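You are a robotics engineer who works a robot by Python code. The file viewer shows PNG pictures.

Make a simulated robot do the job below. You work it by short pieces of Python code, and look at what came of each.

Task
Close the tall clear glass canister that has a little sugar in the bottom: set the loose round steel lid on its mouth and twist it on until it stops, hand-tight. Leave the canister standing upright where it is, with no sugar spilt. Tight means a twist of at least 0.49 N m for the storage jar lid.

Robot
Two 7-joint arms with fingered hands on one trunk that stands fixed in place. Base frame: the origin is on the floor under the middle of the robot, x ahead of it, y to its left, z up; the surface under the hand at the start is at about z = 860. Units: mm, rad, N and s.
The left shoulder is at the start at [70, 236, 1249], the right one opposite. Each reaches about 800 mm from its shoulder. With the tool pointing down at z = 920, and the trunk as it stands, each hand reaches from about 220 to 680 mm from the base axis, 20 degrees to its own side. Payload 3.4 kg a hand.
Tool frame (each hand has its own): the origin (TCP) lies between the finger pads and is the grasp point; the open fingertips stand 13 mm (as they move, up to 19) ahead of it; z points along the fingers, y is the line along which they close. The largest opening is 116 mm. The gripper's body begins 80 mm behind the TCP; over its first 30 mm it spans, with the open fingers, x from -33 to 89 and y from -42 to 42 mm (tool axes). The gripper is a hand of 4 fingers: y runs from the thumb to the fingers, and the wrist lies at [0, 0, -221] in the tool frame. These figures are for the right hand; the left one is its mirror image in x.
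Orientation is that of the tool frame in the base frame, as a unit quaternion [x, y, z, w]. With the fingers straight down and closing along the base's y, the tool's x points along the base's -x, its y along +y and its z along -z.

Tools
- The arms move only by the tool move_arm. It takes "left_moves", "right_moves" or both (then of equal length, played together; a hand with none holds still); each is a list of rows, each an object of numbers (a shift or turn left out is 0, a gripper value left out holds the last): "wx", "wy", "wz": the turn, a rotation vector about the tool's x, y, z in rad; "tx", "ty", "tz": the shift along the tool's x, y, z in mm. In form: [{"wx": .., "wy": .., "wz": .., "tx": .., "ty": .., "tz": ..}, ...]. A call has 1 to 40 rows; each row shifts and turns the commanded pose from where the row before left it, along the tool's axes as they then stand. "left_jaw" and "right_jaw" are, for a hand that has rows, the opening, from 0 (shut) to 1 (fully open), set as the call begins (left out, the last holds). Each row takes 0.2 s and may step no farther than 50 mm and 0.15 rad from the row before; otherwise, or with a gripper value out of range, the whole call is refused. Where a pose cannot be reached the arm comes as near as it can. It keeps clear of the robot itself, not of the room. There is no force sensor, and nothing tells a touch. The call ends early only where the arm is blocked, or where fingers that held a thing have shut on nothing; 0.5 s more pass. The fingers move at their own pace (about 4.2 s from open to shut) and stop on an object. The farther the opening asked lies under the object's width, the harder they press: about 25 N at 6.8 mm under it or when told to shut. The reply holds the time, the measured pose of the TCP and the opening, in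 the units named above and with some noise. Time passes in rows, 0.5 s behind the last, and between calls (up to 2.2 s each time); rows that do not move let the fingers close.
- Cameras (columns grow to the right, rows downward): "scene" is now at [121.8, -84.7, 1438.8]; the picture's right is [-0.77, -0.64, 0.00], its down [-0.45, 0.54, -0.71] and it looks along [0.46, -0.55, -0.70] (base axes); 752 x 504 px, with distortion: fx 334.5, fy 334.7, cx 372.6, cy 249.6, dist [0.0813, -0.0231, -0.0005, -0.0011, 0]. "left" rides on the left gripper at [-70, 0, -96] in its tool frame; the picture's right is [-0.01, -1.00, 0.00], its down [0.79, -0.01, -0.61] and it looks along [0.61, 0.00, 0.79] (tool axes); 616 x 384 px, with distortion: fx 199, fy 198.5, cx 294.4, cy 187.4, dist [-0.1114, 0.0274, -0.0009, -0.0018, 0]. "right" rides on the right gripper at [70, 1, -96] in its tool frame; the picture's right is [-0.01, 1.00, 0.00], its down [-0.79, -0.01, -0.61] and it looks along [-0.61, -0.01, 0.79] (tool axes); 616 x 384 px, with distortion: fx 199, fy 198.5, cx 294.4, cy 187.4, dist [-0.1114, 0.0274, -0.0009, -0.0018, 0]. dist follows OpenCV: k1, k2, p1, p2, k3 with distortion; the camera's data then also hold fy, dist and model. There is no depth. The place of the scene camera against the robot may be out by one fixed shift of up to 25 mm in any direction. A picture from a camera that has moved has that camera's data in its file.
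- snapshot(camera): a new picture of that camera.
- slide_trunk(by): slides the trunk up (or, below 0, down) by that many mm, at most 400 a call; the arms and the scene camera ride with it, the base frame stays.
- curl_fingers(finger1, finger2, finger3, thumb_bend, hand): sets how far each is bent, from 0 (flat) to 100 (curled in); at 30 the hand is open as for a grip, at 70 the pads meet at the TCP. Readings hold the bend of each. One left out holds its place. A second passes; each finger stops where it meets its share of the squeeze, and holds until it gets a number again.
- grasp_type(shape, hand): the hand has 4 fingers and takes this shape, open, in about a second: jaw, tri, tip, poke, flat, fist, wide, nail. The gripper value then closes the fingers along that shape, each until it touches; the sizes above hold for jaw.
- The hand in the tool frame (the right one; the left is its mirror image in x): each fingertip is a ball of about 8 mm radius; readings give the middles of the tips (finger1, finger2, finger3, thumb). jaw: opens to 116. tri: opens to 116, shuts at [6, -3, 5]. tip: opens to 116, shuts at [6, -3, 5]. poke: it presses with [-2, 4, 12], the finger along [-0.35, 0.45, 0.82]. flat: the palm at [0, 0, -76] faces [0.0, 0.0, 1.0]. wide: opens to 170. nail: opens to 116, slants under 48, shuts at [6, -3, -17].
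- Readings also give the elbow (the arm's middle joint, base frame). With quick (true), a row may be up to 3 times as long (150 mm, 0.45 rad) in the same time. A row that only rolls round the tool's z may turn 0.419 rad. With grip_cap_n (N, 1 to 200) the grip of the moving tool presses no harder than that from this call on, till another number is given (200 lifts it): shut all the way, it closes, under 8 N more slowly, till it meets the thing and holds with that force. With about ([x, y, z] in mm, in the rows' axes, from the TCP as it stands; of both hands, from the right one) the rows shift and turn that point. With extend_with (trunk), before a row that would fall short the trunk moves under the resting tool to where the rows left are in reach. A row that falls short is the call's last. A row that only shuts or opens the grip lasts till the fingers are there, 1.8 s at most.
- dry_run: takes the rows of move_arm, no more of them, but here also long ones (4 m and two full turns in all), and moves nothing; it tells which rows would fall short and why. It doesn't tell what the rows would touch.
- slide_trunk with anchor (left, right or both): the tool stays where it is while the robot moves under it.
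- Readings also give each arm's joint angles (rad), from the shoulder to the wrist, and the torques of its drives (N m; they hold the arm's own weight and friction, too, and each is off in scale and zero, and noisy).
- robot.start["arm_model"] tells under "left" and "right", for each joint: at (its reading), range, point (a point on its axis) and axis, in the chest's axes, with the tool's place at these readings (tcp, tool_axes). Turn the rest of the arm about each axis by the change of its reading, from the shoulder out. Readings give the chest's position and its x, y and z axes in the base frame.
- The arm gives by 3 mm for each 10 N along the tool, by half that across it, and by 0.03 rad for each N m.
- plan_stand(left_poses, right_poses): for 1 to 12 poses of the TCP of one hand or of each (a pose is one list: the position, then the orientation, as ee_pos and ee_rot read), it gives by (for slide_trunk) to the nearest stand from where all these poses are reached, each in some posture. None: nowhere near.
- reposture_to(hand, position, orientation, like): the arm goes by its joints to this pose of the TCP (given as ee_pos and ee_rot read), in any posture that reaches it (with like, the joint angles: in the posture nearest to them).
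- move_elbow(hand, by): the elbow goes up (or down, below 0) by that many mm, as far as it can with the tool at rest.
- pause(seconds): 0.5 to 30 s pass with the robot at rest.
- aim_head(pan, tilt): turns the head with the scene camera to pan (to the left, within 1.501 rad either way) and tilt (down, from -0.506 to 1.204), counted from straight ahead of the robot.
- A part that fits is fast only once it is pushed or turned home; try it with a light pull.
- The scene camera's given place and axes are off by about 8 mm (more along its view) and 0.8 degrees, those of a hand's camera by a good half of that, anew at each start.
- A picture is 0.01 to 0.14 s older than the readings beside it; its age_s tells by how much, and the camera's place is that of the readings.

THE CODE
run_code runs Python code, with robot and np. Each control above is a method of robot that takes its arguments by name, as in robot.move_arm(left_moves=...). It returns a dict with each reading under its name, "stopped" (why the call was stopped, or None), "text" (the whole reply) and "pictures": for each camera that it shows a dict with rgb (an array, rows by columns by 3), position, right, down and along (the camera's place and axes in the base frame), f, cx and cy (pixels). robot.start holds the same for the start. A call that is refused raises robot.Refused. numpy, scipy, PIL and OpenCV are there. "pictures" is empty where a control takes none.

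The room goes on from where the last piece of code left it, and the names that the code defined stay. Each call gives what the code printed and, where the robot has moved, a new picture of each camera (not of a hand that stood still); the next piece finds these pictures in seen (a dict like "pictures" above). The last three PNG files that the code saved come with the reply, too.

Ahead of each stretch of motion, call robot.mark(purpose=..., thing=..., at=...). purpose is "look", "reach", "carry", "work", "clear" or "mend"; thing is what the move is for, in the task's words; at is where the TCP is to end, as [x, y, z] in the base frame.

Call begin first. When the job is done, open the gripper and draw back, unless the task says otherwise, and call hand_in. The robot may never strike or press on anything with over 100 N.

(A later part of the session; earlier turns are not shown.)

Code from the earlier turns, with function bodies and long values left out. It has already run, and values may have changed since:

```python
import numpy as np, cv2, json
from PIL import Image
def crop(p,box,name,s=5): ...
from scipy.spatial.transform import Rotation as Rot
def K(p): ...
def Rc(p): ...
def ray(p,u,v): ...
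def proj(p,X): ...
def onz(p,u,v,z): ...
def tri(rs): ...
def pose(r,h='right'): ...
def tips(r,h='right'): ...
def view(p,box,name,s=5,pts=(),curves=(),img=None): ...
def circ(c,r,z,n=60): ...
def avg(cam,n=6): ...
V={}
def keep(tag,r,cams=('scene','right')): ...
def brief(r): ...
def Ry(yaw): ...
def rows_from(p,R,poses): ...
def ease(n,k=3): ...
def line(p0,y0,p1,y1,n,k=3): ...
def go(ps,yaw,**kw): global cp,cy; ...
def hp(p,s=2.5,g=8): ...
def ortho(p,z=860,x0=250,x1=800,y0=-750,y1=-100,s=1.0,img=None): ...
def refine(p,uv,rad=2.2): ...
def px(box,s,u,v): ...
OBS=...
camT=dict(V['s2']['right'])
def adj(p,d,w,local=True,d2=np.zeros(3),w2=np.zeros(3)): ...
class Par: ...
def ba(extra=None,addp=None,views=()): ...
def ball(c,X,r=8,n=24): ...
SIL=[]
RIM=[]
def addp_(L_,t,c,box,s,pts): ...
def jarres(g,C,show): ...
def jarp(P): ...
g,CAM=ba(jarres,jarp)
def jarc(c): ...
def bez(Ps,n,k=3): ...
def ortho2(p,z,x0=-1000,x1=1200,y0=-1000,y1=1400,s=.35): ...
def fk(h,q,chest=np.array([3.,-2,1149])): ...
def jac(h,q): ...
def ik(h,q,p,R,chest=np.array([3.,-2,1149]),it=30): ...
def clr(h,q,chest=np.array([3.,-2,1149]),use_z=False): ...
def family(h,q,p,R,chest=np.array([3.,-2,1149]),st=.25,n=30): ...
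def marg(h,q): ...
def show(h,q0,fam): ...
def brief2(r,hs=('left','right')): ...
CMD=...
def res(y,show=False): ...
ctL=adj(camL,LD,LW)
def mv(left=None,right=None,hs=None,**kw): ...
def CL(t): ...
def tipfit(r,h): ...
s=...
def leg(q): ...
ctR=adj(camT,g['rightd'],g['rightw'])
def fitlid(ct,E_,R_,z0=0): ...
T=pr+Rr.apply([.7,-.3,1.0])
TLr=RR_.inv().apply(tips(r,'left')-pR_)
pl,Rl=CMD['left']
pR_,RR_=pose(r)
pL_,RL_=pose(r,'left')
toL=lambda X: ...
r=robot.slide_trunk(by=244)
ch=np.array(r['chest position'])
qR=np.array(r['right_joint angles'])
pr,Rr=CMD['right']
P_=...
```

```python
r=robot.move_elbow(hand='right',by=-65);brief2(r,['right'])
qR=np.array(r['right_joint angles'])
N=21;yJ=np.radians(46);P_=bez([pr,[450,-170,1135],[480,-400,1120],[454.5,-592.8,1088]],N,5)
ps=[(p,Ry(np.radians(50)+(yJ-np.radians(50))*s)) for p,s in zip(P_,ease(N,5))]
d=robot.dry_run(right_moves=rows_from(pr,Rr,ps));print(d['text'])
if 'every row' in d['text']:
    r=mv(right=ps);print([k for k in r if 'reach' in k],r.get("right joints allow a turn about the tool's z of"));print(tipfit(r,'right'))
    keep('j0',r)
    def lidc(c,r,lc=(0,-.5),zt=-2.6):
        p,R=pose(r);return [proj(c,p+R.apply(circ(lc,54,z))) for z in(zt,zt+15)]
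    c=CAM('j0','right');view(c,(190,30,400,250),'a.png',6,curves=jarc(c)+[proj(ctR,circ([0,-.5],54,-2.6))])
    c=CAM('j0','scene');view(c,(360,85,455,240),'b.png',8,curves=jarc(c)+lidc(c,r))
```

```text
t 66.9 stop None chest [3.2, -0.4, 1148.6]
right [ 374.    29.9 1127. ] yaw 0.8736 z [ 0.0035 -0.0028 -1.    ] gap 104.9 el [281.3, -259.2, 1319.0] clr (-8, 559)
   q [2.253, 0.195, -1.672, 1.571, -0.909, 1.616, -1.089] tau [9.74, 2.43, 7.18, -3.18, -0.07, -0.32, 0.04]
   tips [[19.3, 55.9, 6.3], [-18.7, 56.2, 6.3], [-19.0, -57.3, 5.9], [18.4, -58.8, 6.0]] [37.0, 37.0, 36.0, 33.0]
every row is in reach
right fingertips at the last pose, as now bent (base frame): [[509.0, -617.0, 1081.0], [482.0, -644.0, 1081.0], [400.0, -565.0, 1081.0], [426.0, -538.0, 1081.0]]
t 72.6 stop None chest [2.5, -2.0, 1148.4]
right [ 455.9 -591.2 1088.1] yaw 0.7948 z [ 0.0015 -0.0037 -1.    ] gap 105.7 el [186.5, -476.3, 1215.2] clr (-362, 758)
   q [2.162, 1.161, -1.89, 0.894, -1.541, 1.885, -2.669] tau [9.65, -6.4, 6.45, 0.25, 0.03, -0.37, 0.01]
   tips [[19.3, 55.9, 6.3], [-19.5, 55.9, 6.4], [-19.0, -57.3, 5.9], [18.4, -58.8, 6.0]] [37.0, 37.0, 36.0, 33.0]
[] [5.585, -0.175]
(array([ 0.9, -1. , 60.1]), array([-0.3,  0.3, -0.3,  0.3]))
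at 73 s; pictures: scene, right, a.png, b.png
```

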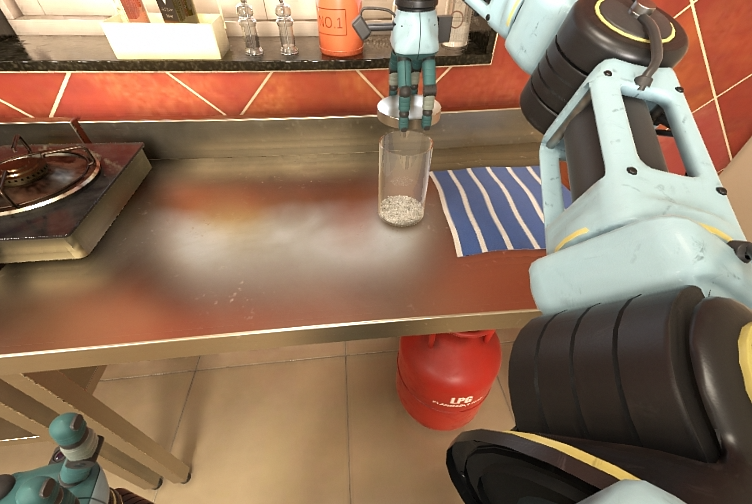

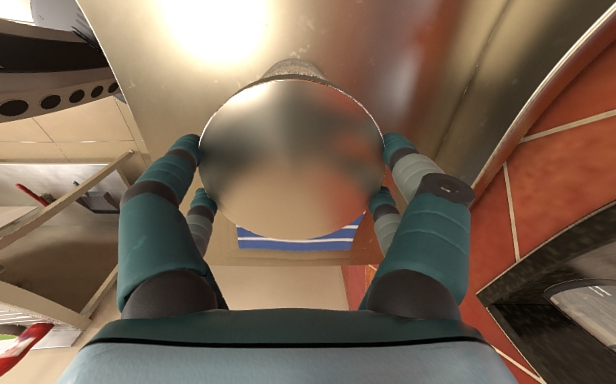

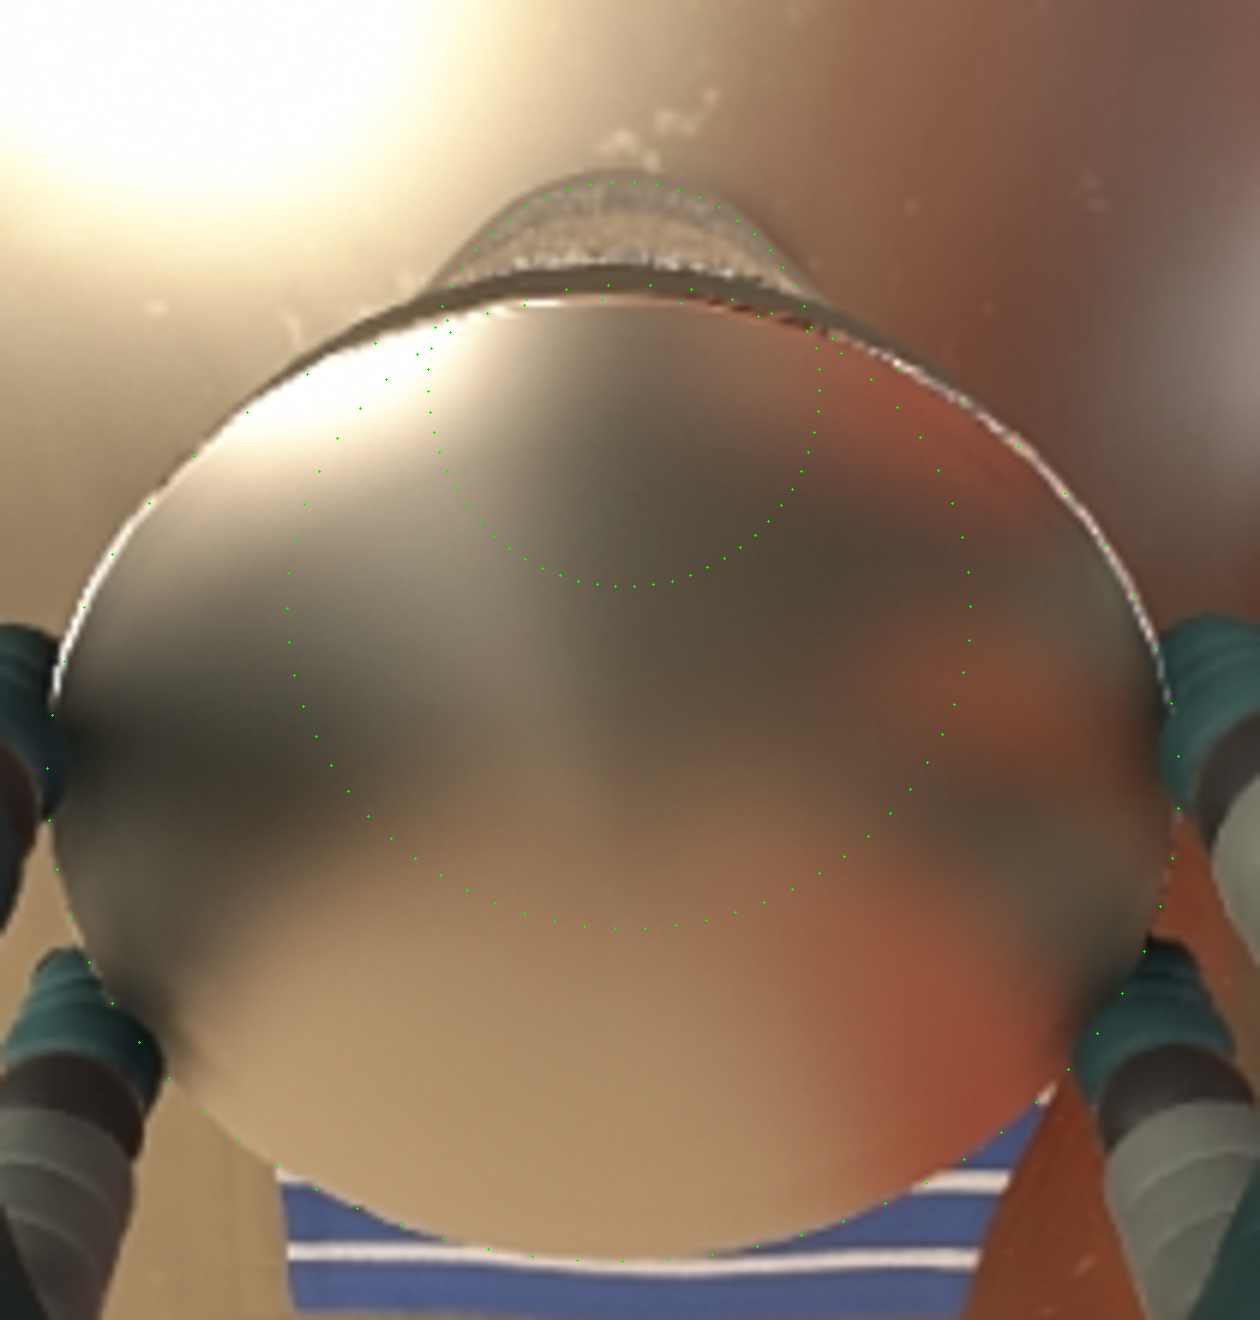

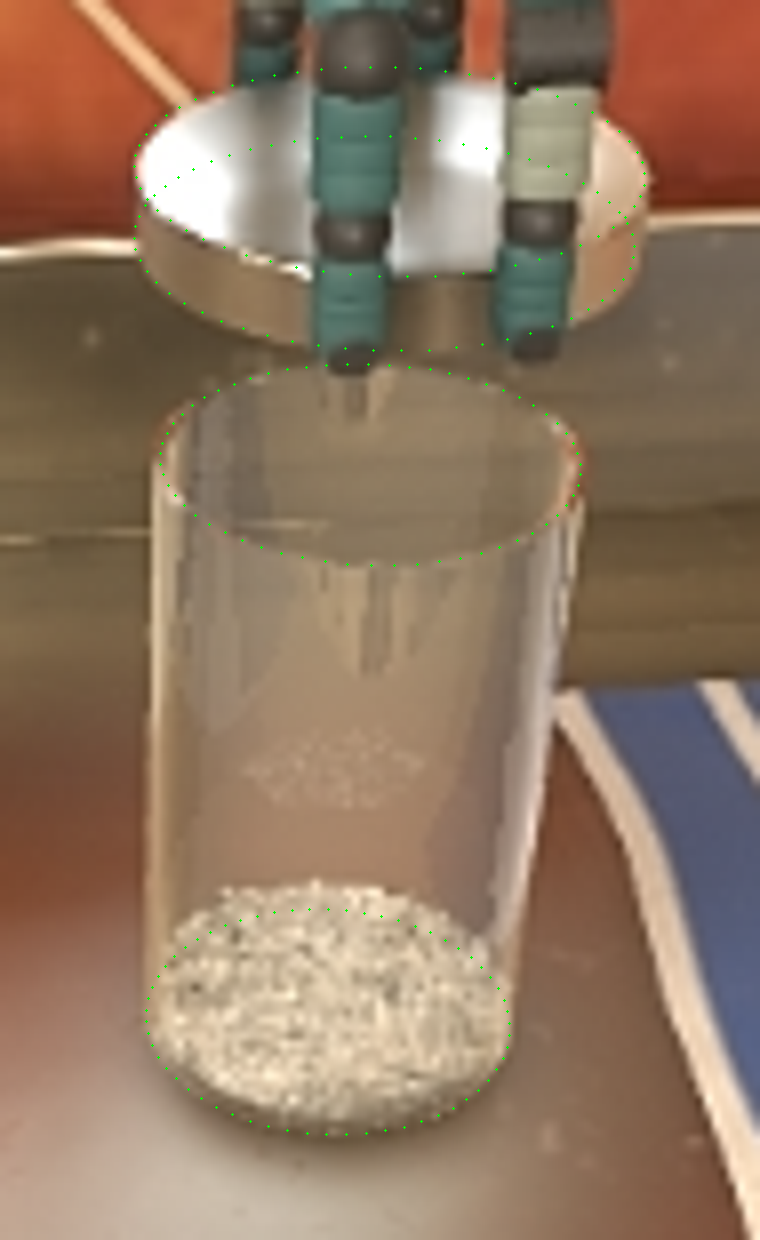

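```python
c=CAM('j0','right')
O=[ortho(CAM(t,'right'),859.3,330,600,-700,-440,3,img=hp(V[t]['right'],g=6)) for t in('s1','j0')]
for o in O:
    for X in circ(g['jar'],50,0,72): cv2.circle(o,(int(round((X[0]-330)*3)),int(round((-440-X[1])*3))),1,(0,255,0),-1)
Image.fromarray(np.hstack(O)).save('a.png')
pR_,RR_=pose(r);print(RR_.inv().apply(V['j0']['right']['position']-pR_),RR_.inv().apply(V['j0']['right']['along']),camT['along'])
for n in 'EI':
    X=np.r_[g[n],g['zt']];u=proj(c,X)[0];q=refine(c,u,3);print(n,u,q,(onz(c,*q,X[2])-X).round(1))
from scipy.ndimage import map_coordinates
def prof(p,v0,v1,u0,u1):
    return p['rgb'][v0:v1,u0:u1].astype(float).mean(0).round().astype(int).T
s=V['j0']['scene']
np.set_printoptions(linewidth=200)
print('lid L',prof(s,110,114,372,382));print('lid R',prof(s,106,109,436,446))
print('jar L',prof(s,143,149,374,384));print('jar R',prof(s,143,149,428,438))
cs=CAM('j0','scene')
for nm,cv,v in(('lid',proj(cs,pR_+RR_.apply(circ([0,-.5],54,6,720))),0),('lidtop',proj(cs,pR_+RR_.apply(circ([0,-.5],54,-2.6,720))),0),('jar',proj(cs,circ(g['jar'],50,1018,720)),0)):
    print(nm,cv[cv[:,0].argmin()],cv[cv[:,0].argmax()])
```

```text
[ 7.03580861e+01 -4.58795608e-02 -9.52098609e+01] [-0.60688181 -0.0058268   0.79472445] [-0.60791663 -0.00571907  0.79398813]
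E [266.38643626  27.54089124] [267.29680727  29.34549351] [-0.7 -2.2  0. ]
code8:8: RuntimeWarning: invalid value encountered in scalar divide
  u,v=(w*X).sum()/w.sum(),(w*Y).sum()/w.sum()
Traceback (most recent call last):
  File "code40", line 9, in <module>
    X=np.r_[g[n],g['zt']];u=proj(c,X)[0];q=refine(c,u,3);print(n,u,q,(onz(c,*q,X[2])-X).round(1))
                                           ~~~~~~^^^^^^^
  File "code8", line 6, in refine
    x=np.arange(int(u)-5,int(u)+7);y=np.arange(int(v)-5,int(v)+7);X,Y=np.meshgrid(x,y)
                ~~~^^^
ValueError: cannot convert float NaN to integer
at 73 s; pictures: a.png
```

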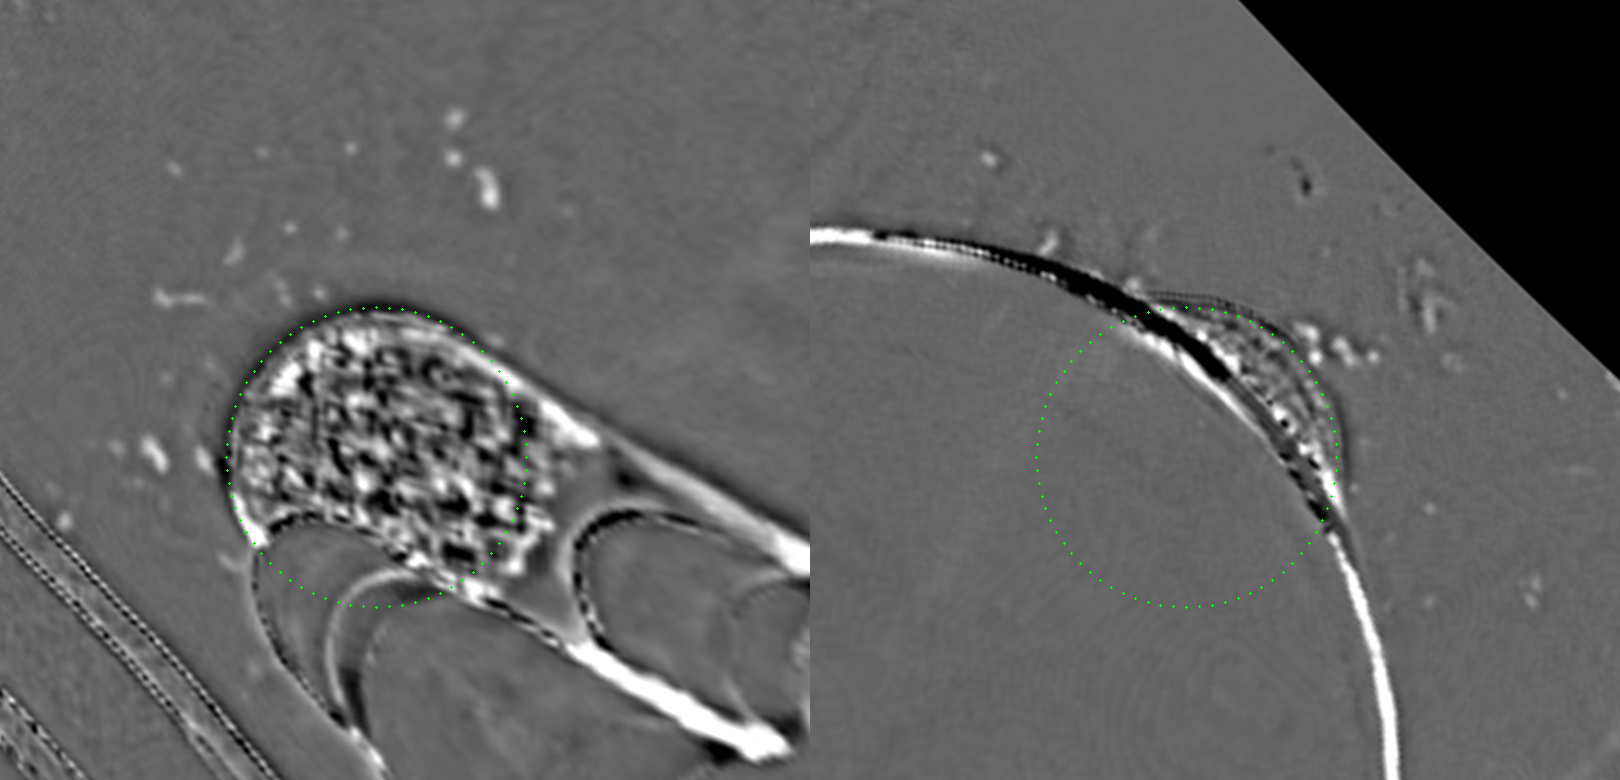

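```python
for n,a,b_ in(('J',(174,168),(179,160)),('K',(235,252),(240,243))):
    for t,(u,v) in(('s1',a),('s0',a),('j0',b_)):
        cc=CAM(t,'right');q=proj(cc,[330+u/3,-440-v/3,859.3])[0]
        if not(t=='j0' and n=='K'): q=refine(cc,q)
        OBS.append((t,'right',n,q,.4))
OBS.append(('j0','right','E',proj(CAM('j0','right'),[330+494/3,-440-181/3,859.3])[0],.8))
def prof(p,v0,v1,u0,u1): return p['rgb'][v0:v1,u0:u1].astype(float).mean(0).round().astype(int).T
np.set_printoptions(linewidth=200,suppress=True)
s=V['j0']['scene']
print('lid L 372..',prof(s,104,109,372,382));print('lid R 436..',prof(s,106,109,436,446))
print('jar L 374..',prof(s,143,149,374,384));print('jar R 428..',prof(s,143,149,428,438))
addp_(SIL,'s5','scene',(360,115),9,[(171,300),(170,560),(167,830),(660,305),(612,650),(581,860)])
addp_(SIL,'j0','scene',(360,85),8,[(152,490),(148,750),(145,980),(585,510),(541,820),(515,1010)])
addp_(RIM,'s5','scene',(360,115),9,[(420,135),(430,362),(625,205),(200,288),(640,290)])
g,CAM=ba(jarres,jarp,views=[('s5','scene'),('j0','scene')])
cs=CAM('j0','scene')
for nm,cv,v in(('lid',proj(cs,pR_+RR_.apply(circ([0,-.5],54,6,720))),0),('lidtop',proj(cs,pR_+RR_.apply(circ([0,-.5],54,-2.6,720))),0),('jar',proj(cs,circ(g['jar'],50,1018,720)),0)):
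    print(nm,cv[cv[:,0].argmin()],cv[cv[:,0].argmax()])
c=CAM('j0','right');ctR=adj(camT,g['rightd'],g['rightw'])
def totool(X): return ctR['position']+Rc(ctR).T@(Rc(c)@(X-c['position']))
print('jar rim in tool (camera)',totool(np.r_[g['jar'],g['jz']]),'(readings)',RR_.inv().apply(np.r_[g['jar'],g['jz']]-pR_))
E7=[];addp_(E7,'j0','right',(190,30),6,[(50,830),(1175,830),(610,296),(620,1263),(247,410),(965,400),(278,1168),(1037,1103),(150,497),(1067,490)])
print('lid in tool',*fitlid(ctR,E7,54))
```

```text
lid L 372.. [[145 144 145 140 130 222 255 255 255 255]
 [ 68  67  68  68  67 180 255 254 254 255]
 [ 43  44  46  46  49 167 252 253 255 255]]
lid R 436.. [[218 214 212 213 216 127 112 118 117 117]
 [189 184 180 179 173  73  48  50  49  49]
 [160 154 148 147 145  49  28  31  31  32]]
jar L 374.. [[110 109 108 107 102 194 188 198 168 128]
 [ 92  91  90  88  81 170 161 171 144 110]
 [ 65  64  64  61  53 140 132 143 119  90]]
jar R 428.. [[143 159 189 170 147 117 112 110 109 108]
 [121 132 155 130 111  88  91  91  91  91]
 [ 94 102 124 100  84  64  67  68  68  68]]
s0 right lid [-1.23  0.87]
tips [-0.09  0.31 -0.32 -0.31 -0.67 -1.45 -0.08 -0.21]
scene tip s0 right 1 [-0.33 -0.3 ]
scene tip s0 right 0 [0.2  0.55]
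scene tip s0 right 2 [ 0.42 -0.53]
scene tip s0 right 3 [0.61 0.06]
scene tip s0 left 3 [-4.82  1.43]
jar res [ 0.2 -0.2 -0.8  0.6  0.8 -0.4 -0.7  1.7  0.1 -1.  -0.9 -2.  -0.4  0.4 -0.1  0.2 -0.3 -0.3  0.3 -0.2 -0.2  0.6  0.6  0.1 -0.   0.3  0.4  0.6  0.2  0.1 -1.   1.   0.6 -0.2 -0.4 -0.1  0.9  0.4 -0.
 -1.1  0.3 -0.4  1.  -1.9 -0.6  0.6  0.4 -0.4  0.3  0.3]
rightd [0.1 2.1 1.7] +- [0.5 0.9 1. ]
rightw [0.0004 0.0044 0.0036] +- [0.002  0.0022 0.0022]
leftd [-2.3  0.2 -2.4] +- [1.2 2.  2.1]
leftw [-0.0011  0.0065  0.0035] +- [0.004  0.0031 0.0032]
scened [ 5.5  0.1 26.6] +- [1.8 2.1 1.5]
scenew [ 0.0015 -0.0004  0.0043] +- [0.0039 0.0028 0.0022]
zt [860.2] +- [1.3]
rt [7.8] +- [0.5]
lid [ 622.5 -240.4  877.1] +- [0.7 0.7 1.6]
cloth [ 292.4 -548.6  861.6] +- [0.8 1.2 2. ]
jar [ 456.3 -591.6] +- [0.8 0.9]
jr [50.1] +- [0.3]
jrr [48.3] +- [0.4]
jrb [49.9] +- [0.9]
jz [1024.5] +- [1.3]
lid [376.69086714 110.35906591] [439.94003681 111.68617833]
lidtop [376.71478347 105.17711671] [440.69341575 106.57245755]
jar [378.5725438  145.27764013] [432.51686253 146.71664964]
jar rim in tool (camera) [ 0.13617912  0.95482816 62.89333183] (readings) [ 0.08442553  0.31917939 63.55344145]
lid in tool [-0.2 -0.5 -2.3] [-0.2 -0.4  0.1  0.3 -0.   0.2 -0.   0.   0.1  0.1]
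at 73 s; pictures: none, as the robot has not moved
```

```python
pr,Rr=CMD['right'];T=pr+Rr.apply([.2,1.0,46])
ps=[(np.r_[pr[:2]+(T-pr)[:2]*min(1,s/.5),pr[2]+(T-pr)[2]*s],Rr) for s in [.1,.3,.55,.78,.93,1]]
r=mv(right=ps)
def edge(p,v0,v1,u0,u1):
    a=p['rgb'][v0:v1,u0:u1].astype(float).mean(0);d=np.linalg.norm(np.diff(a,axis=0),axis=1);i=d.argmax();j=np.arange(max(i-1,0),min(i+2,len(d)));return round(u0+.5+(d[j]*j).sum()/d[j].sum(),2)
def look(tag,r,box=(360,95,455,240)):
    keep(tag,r);cs=CAM(tag,'scene');p,R=pose(r)
    pc=V[tag]['right']['position']-R.apply(camT['position']);pk=fk('right',r['right_joint angles'],np.array([3.,-2,1149]))[0]
    print('cmd',CMD['right'][0].round(1),'read',p,'via cam',pc.round(1),'fk',pk.round(1),'tipfit',tipfit(r,'right')[0])
    view(cs,box,'a.png',8,curves=jarc(cs)+lidc(cs,r))
    view(V[tag]['right'],(130,30,480,280),'b.png',4,curves=[proj(ctR,circ([-.2,-.5],54,-2.3))]+jarc(CAM(tag,'right'))[1:])
look('j1',r);rfree=r
cs=CAM('j1','scene');p,R=pose(r)
for nm,cv in(('lidtop',proj(cs,p+R.apply(circ([0,-.5],54,-2.6,720)))),('jar',proj(cs,circ(g['jar'],50,1010,720)))):
    a,b_=cv[cv[:,0].argmin()],cv[cv[:,0].argmax()];print(nm,a,b_,[edge(cs,int(x[1])-1,int(x[1])+3,int(x[0])-2,int(x[0])+4) for x in(a,b_)])
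```

```text
t 74.1 stop None chest [2.5, -2.1, 1148.4]
right [ 457.4 -591.6 1041.1] yaw 0.7967 z [ 0.0016 -0.0037 -1.    ] gap 105.7 el [174.9, -485.6, 1195.8] clr (-363, 758)
   q [2.082, 1.239, -1.894, 1.0, -1.525, 1.789, -2.627] tau [8.71, -5.74, 6.8, 0.42, 0.03, -0.43, 0.02]
   tips [[19.3, 55.9, 6.3], [-19.5, 55.9, 6.4], [-19.0, -57.3, 5.9], [18.4, -58.8, 6.0]] [37.0, 37.0, 36.0, 33.0]
cmd [ 455.4 -593.4 1042. ] read [ 457.4 -591.6 1041.1] via cam [ 456.3 -591.5 1041.4] fk [ 454.4 -590.4 1046.6] tipfit [ 0.9 -1.  60.1]
lidtop [375.91424326 131.7988053 ] [436.03513001 133.24959832] [np.float64(376.71), np.float64(436.38)]
jar [378.39354945 149.23151956] [431.82876876 150.68637903] [np.float64(378.7), np.float64(432.14)]
at 74 s; pictures: scene, right, a.png, b.png
```

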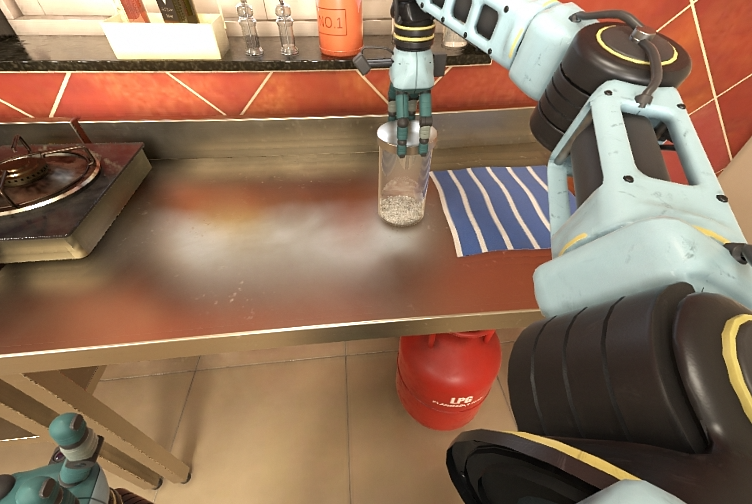

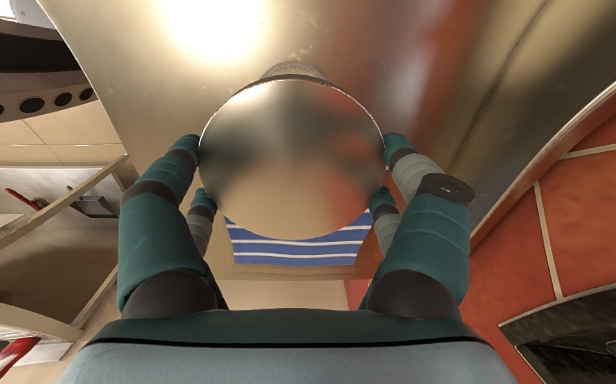

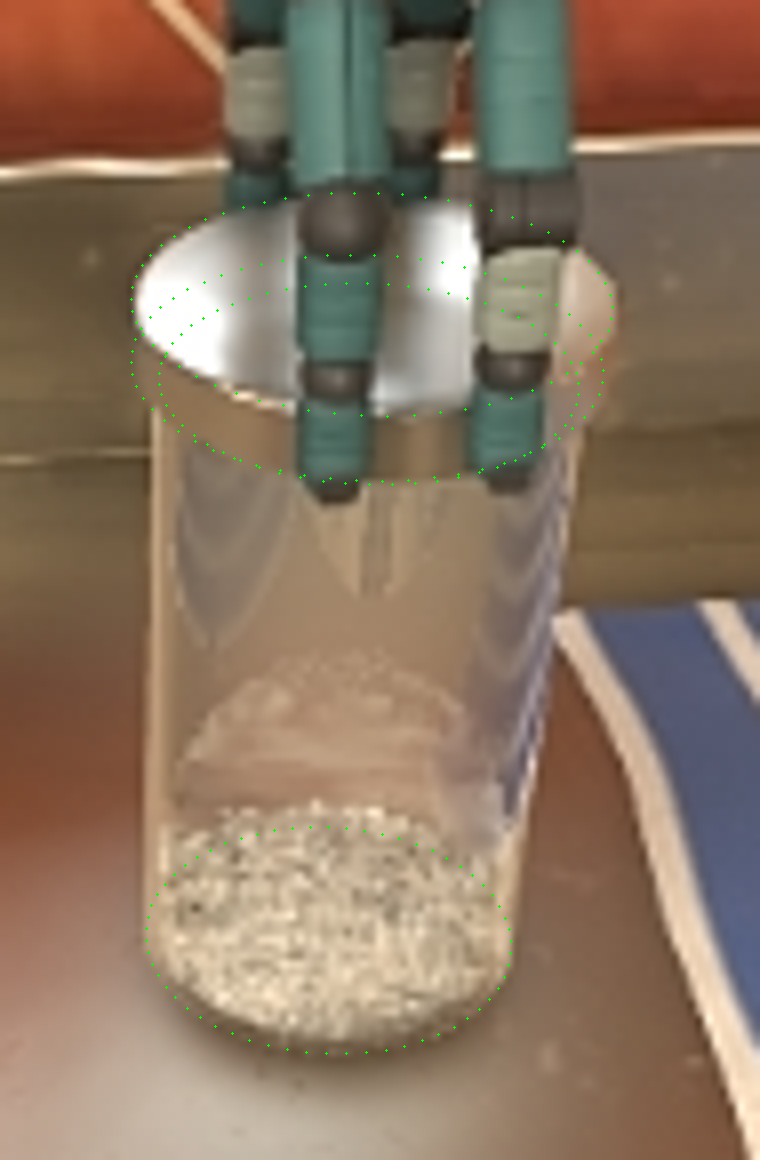

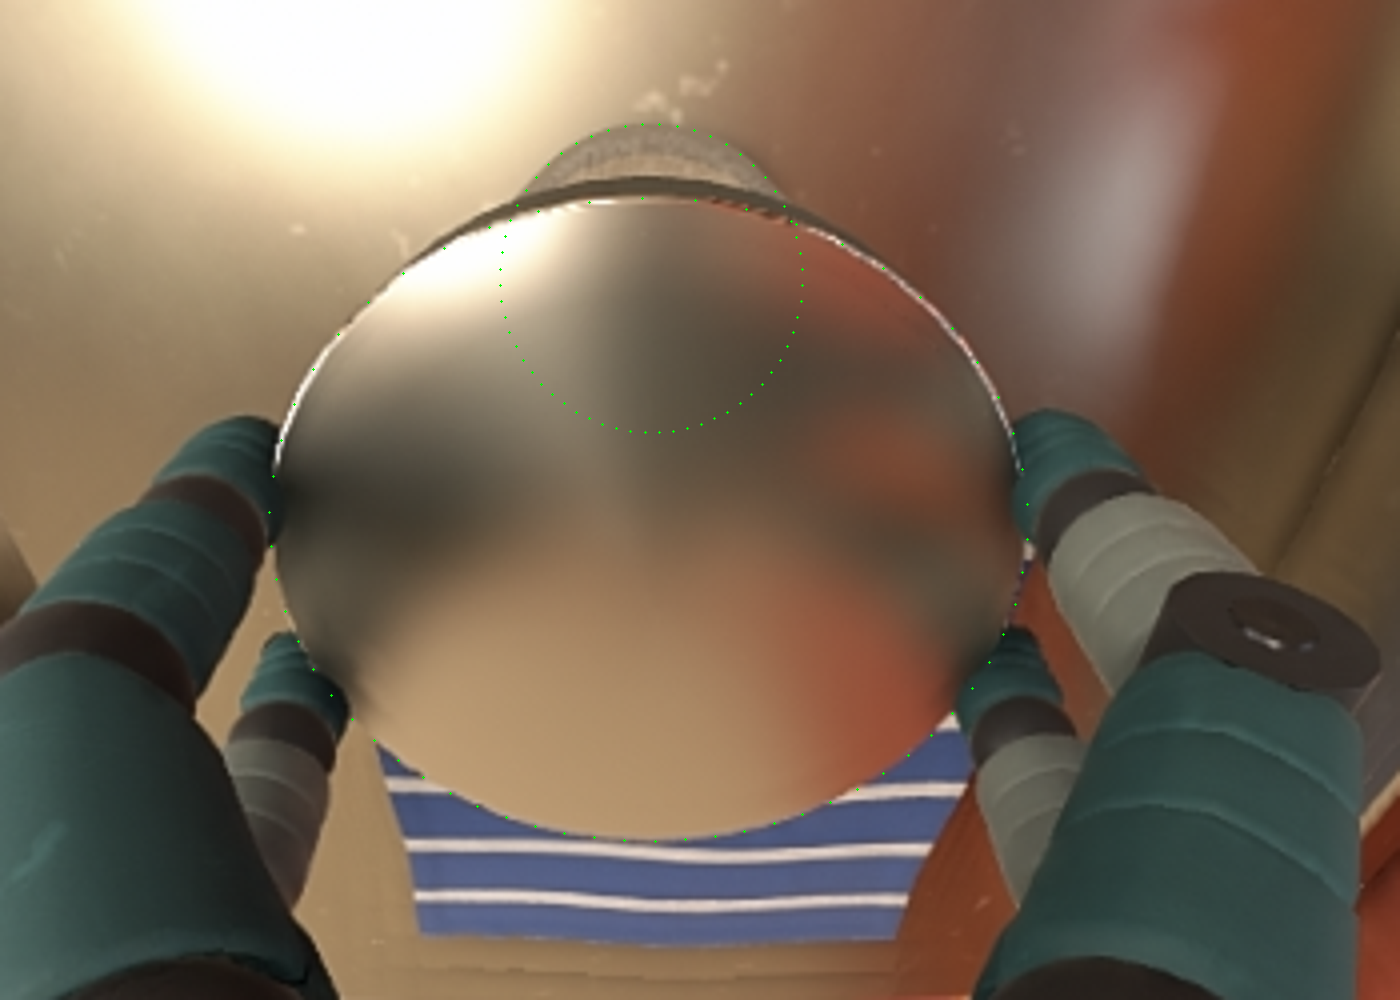

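```python
pr,Rr=CMD['right']
r=mv(right=[(pr+[0,0,-z],Rr) for z in(2,4,6,7.5,9)]);look('j2',r)
def wrench(r,r0):
    J=jac('right',r['right_joint angles']);dt=np.array(r['right_joint torques'])-np.array(r0['right_joint torques'])
    Wt=1/np.array([.5,.5,.35,.3,.1,.08,.05]);A=np.vstack([J.T*Wt[:,None],np.diag([1/10,1/10,1/100,1/.5,1/.5,1/5])])
    return np.linalg.lstsq(A,np.r_[dt*Wt,np.zeros(6)],rcond=None)[0].round(2)
print('wrench on world',wrench(r,rfree))
```

```text
t 75.4 stop None chest [2.5, -2.1, 1148.4]
right [ 456.4 -591.7 1031.6] yaw 0.7967 z [ 0.0016 -0.0037 -1.    ] gap 105.7 el [172.9, -488.0, 1193.4] clr (-362, 758)
   q [2.063, 1.253, -1.895, 1.023, -1.522, 1.768, -2.618] tau [8.92, -5.36, 6.94, 0.11, 0.03, -0.45, 0.02]
   tips [[19.3, 55.9, 6.3], [-19.5, 55.9, 6.4], [-19.0, -57.3, 5.9], [18.4, -58.8, 6.0]] [37.0, 37.0, 36.0, 33.0]
cmd [ 455.4 -593.4 1033. ] read [ 456.4 -591.7 1031.6] via cam [ 455.6 -591.3 1032.2] fk [ 454.4 -589.4 1036.4] tipfit [ 0.9 -1.  60.1]
wrench on world [-0.34 -0.82  0.44  0.17 -0.09  0.  ]
at 75 s; pictures: scene, right, a.png, b.png
```

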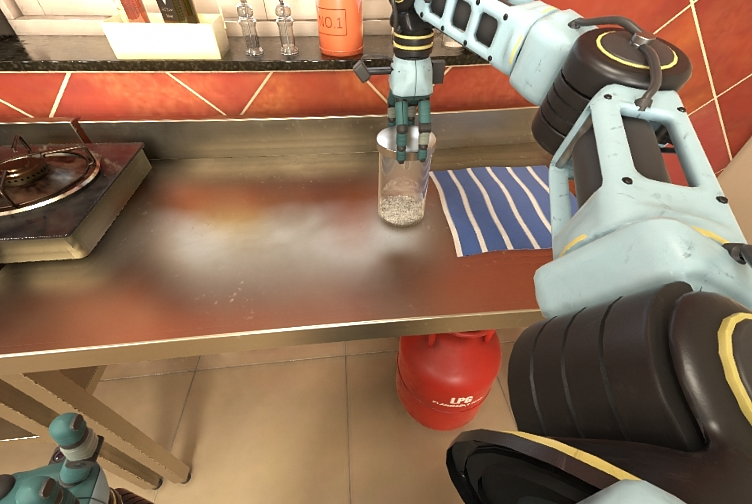

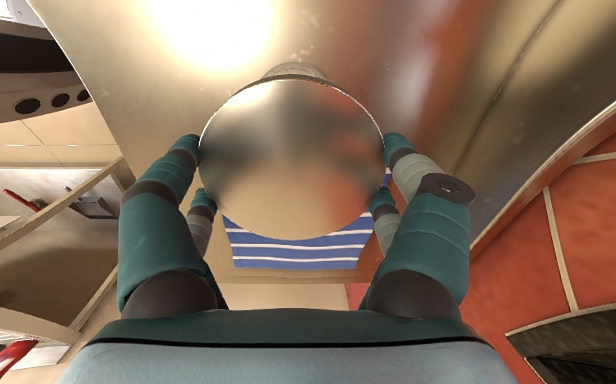

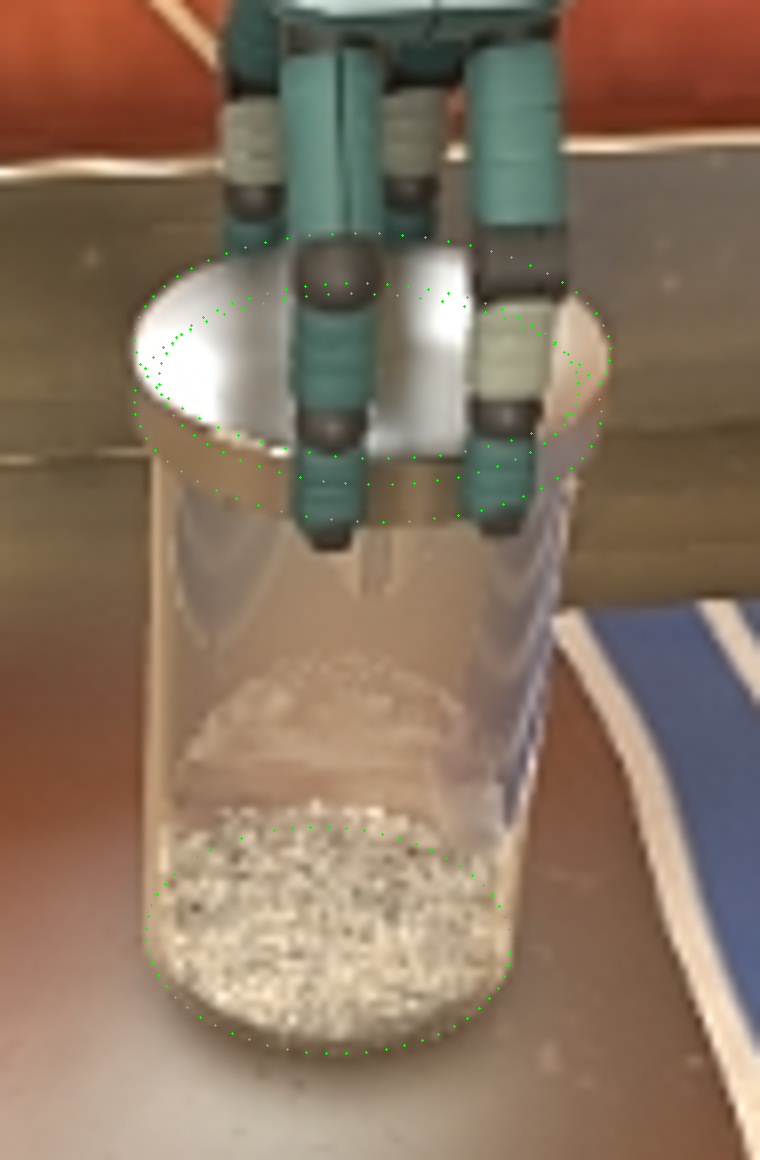

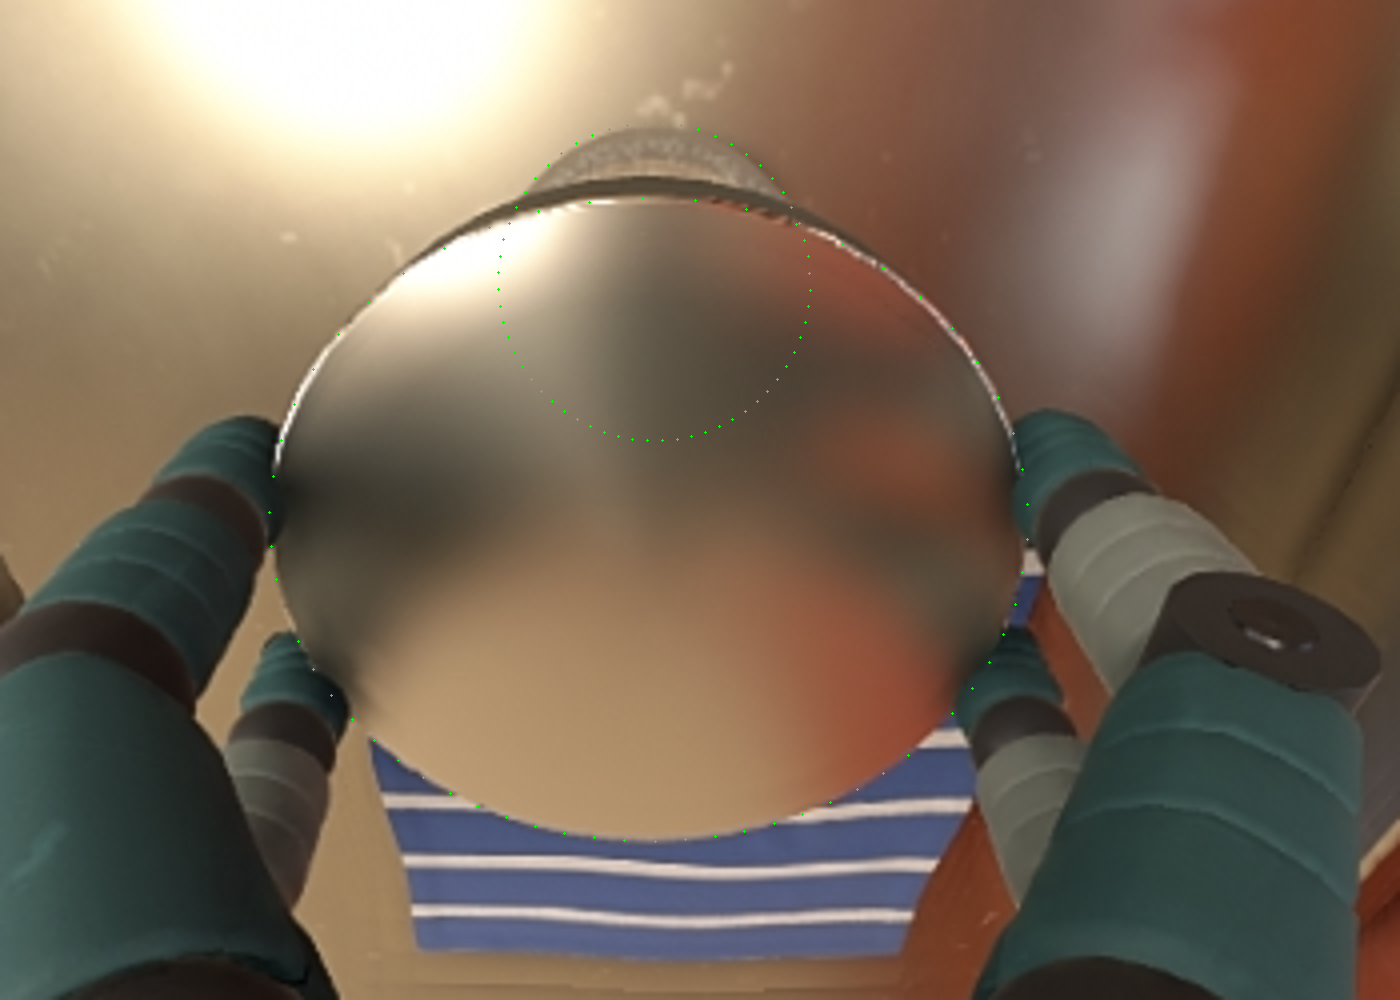

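```python
rfree2=r
r0={'right_joint torques':(np.array(rfree['right_joint torques'])+np.array(rfree2['right_joint torques']))/2}
for i in range(3):
    pr,Rr=CMD['right'];r=mv(right=[(pr+[0,0,-1.5],Rr),(pr+[0,0,-3],Rr)]);w=wrench(r,r0);print('wrench',w)
    if w[2]<-2.5:break
look('j3',r)
```

```text
t 76.0 stop None chest [2.6, -2.1, 1148.4]
right [ 456.  -590.6 1028.6] yaw 0.7967 z [ 0.0026 -0.0011 -1.    ] gap 105.7 el [171.6, -487.5, 1190.3] clr (-362, 758)
   q [2.058, 1.258, -1.895, 1.031, -1.522, 1.761, -2.615] tau [8.13, -5.68, 6.45, -0.17, 0.05, -0.2, -0.07]
   tips [[19.3, 55.9, 6.3], [-19.5, 55.9, 6.4], [-19.0, -57.3, 5.9], [19.1, -58.5, 6.2]] [37.0, 36.0, 36.0, 33.0]
wrench [ 0.43 -1.02 -0.6   0.27  0.32  0.09]
t 76.7 stop None chest [2.2, -1.7, 1148.8]
right [ 456.  -590.5 1028.2] yaw 0.7948 z [ 0.0026 -0.0011 -1.    ] gap 105.7 el [172.0, -489.7, 1191.2] clr (-362, 757)
   q [2.053, 1.255, -1.895, 1.023, -1.52, 1.758, -2.62] tau [7.17, -5.72, 5.81, -0.3, 0.17, -0.55, 0.01]
   tips [[19.3, 55.9, 6.3], [-19.5, 55.9, 6.4], [-19.0, -57.3, 5.9], [19.1, -58.5, 6.2]] [37.0, 36.0, 36.0, 33.0]
wrench [ 2.47 -1.51 -3.61  0.42  0.4   0.01]
cmd [ 455.4 -593.4 1027. ] read [ 456.  -590.5 1028.2] via cam [ 455.8 -590.5 1028.6] fk [ 454.9 -590.1 1032.3] tipfit [ 0.9 -0.9 60.1]
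at 77 s; pictures: scene, right, a.png, b.png
```

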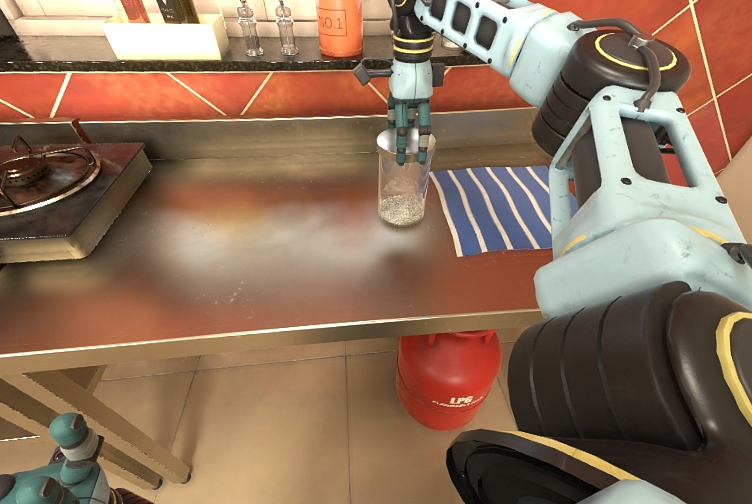

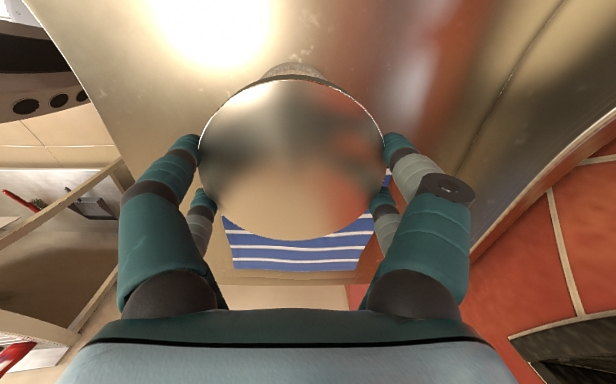

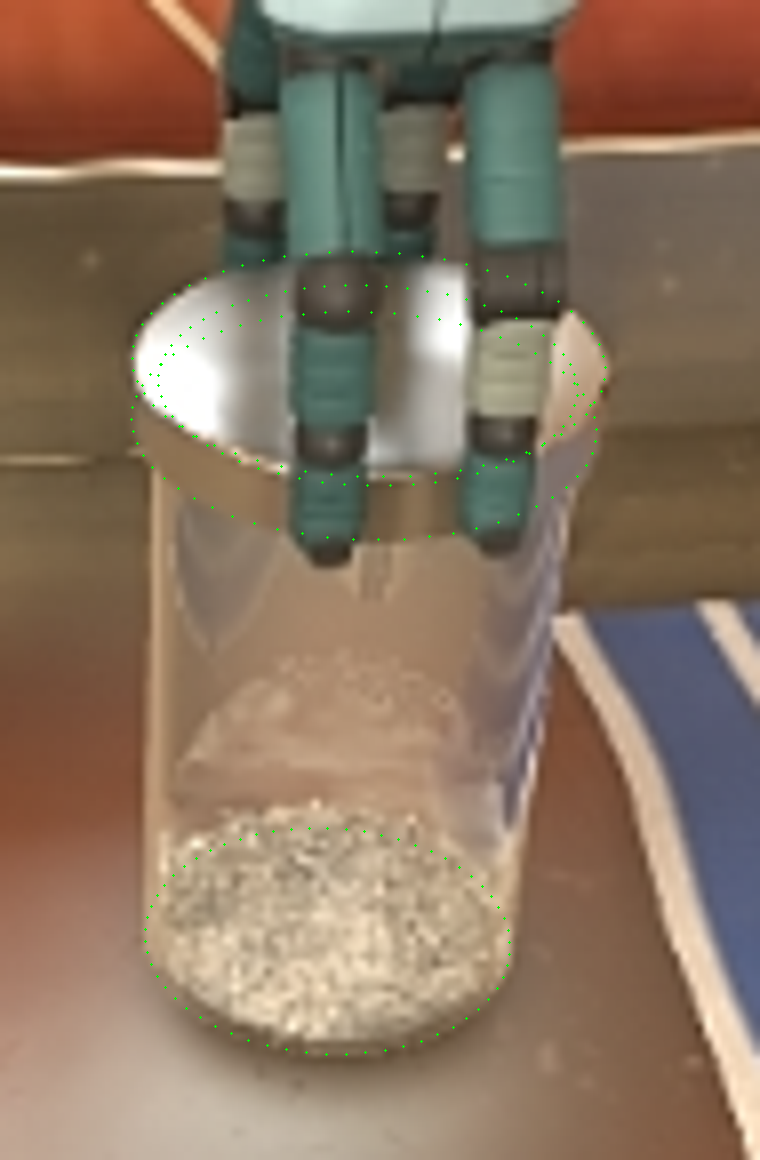

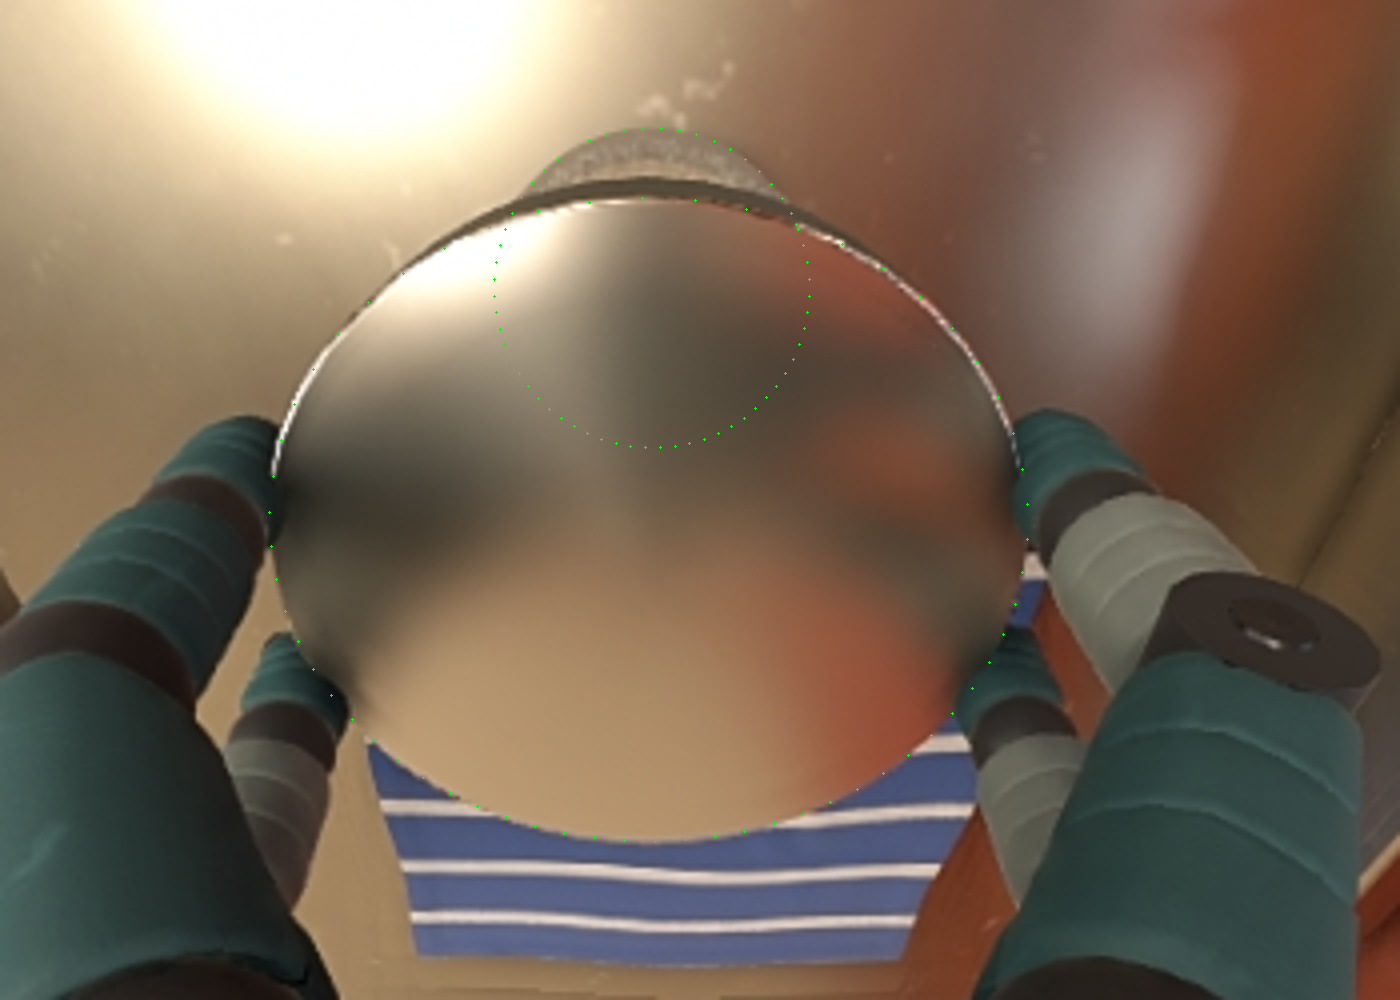

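```python
robot.mark(purpose='work',thing='round steel lid',at=[456,-591,1025])
turned=0.;LOG=[]
def twist(ws,dz,**kw):
    global turned
    p,R=CMD['right'];ps=[];a=0;tot=sum(ws)
    for i,w in enumerate(ws):
        a+=w;ps.append((p+[0,0,-dz*(a/tot if tot else (i+1)/len(ws))],R*Rot.from_rotvec([0,0,a])))
    r=mv(right=ps,**kw);turned+=tot
    lag=(pose(r)[1].inv()*CMD['right'][1]).as_rotvec()[2]
    print('turned %.2f'%turned,'lag %.4f'%lag,'dz %.1f'%(pose(r)[0][2]-CMD['right'][0][2]),'wrench',wrench(r,r0),[k for k in r if 'reach' in k]);LOG.append((turned,r));return r
r=twist([.05,.12,.2,.25,.25,.25,.2,.12],.9,grip_cap_n=12);look('j4',r)
def sugar(tag,z=872,s=1.):
    J=g['jar'];return ortho(CAM(tag,'scene'),z,J[0]-55,J[0]+55,J[1]-55,J[1]+55,s)[:int(110*s),:int(110*s)]
Image.fromarray(np.hstack([sugar(t,s=2.5) for t in('s5','j0','j1','j2','j3','j4')])).save('c.png')
```

```text
t 78.7 stop None chest [2.4, -1.6, 1148.8]
right [ 455.4 -592.  1027.3] yaw -0.6410 z [-0.0025 -0.0013 -1.    ] gap 104.3 el [171.8, -483.9, 1192.7] clr (-393, 757)
   q [2.082, 1.248, -1.944, 1.016, -1.499, 1.751, -1.185] tau [7.37, -4.59, 5.45, -0.26, -0.02, -0.24, 0.09]
   tips [[19.3, 55.9, 6.3], [-19.3, 56.0, 5.9], [-18.0, -57.2, 5.0], [19.0, -57.1, 7.0]] [37.0, 37.0, 36.0, 33.0]
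turned 1.44 lag -0.0038 dz 1.2 wrench [-0.3  -1.13 -3.69  0.25  0.14 -0.07] []
cmd [ 455.4 -593.4 1026.1] read [ 455.4 -592.  1027.3] via cam [ 455.3 -591.2 1027.6] fk [ 454.5 -590.3 1031.6] tipfit [ 0.1 -0.5 59.6]
at 79 s; pictures: scene, right, a.png, b.png, c.png
```

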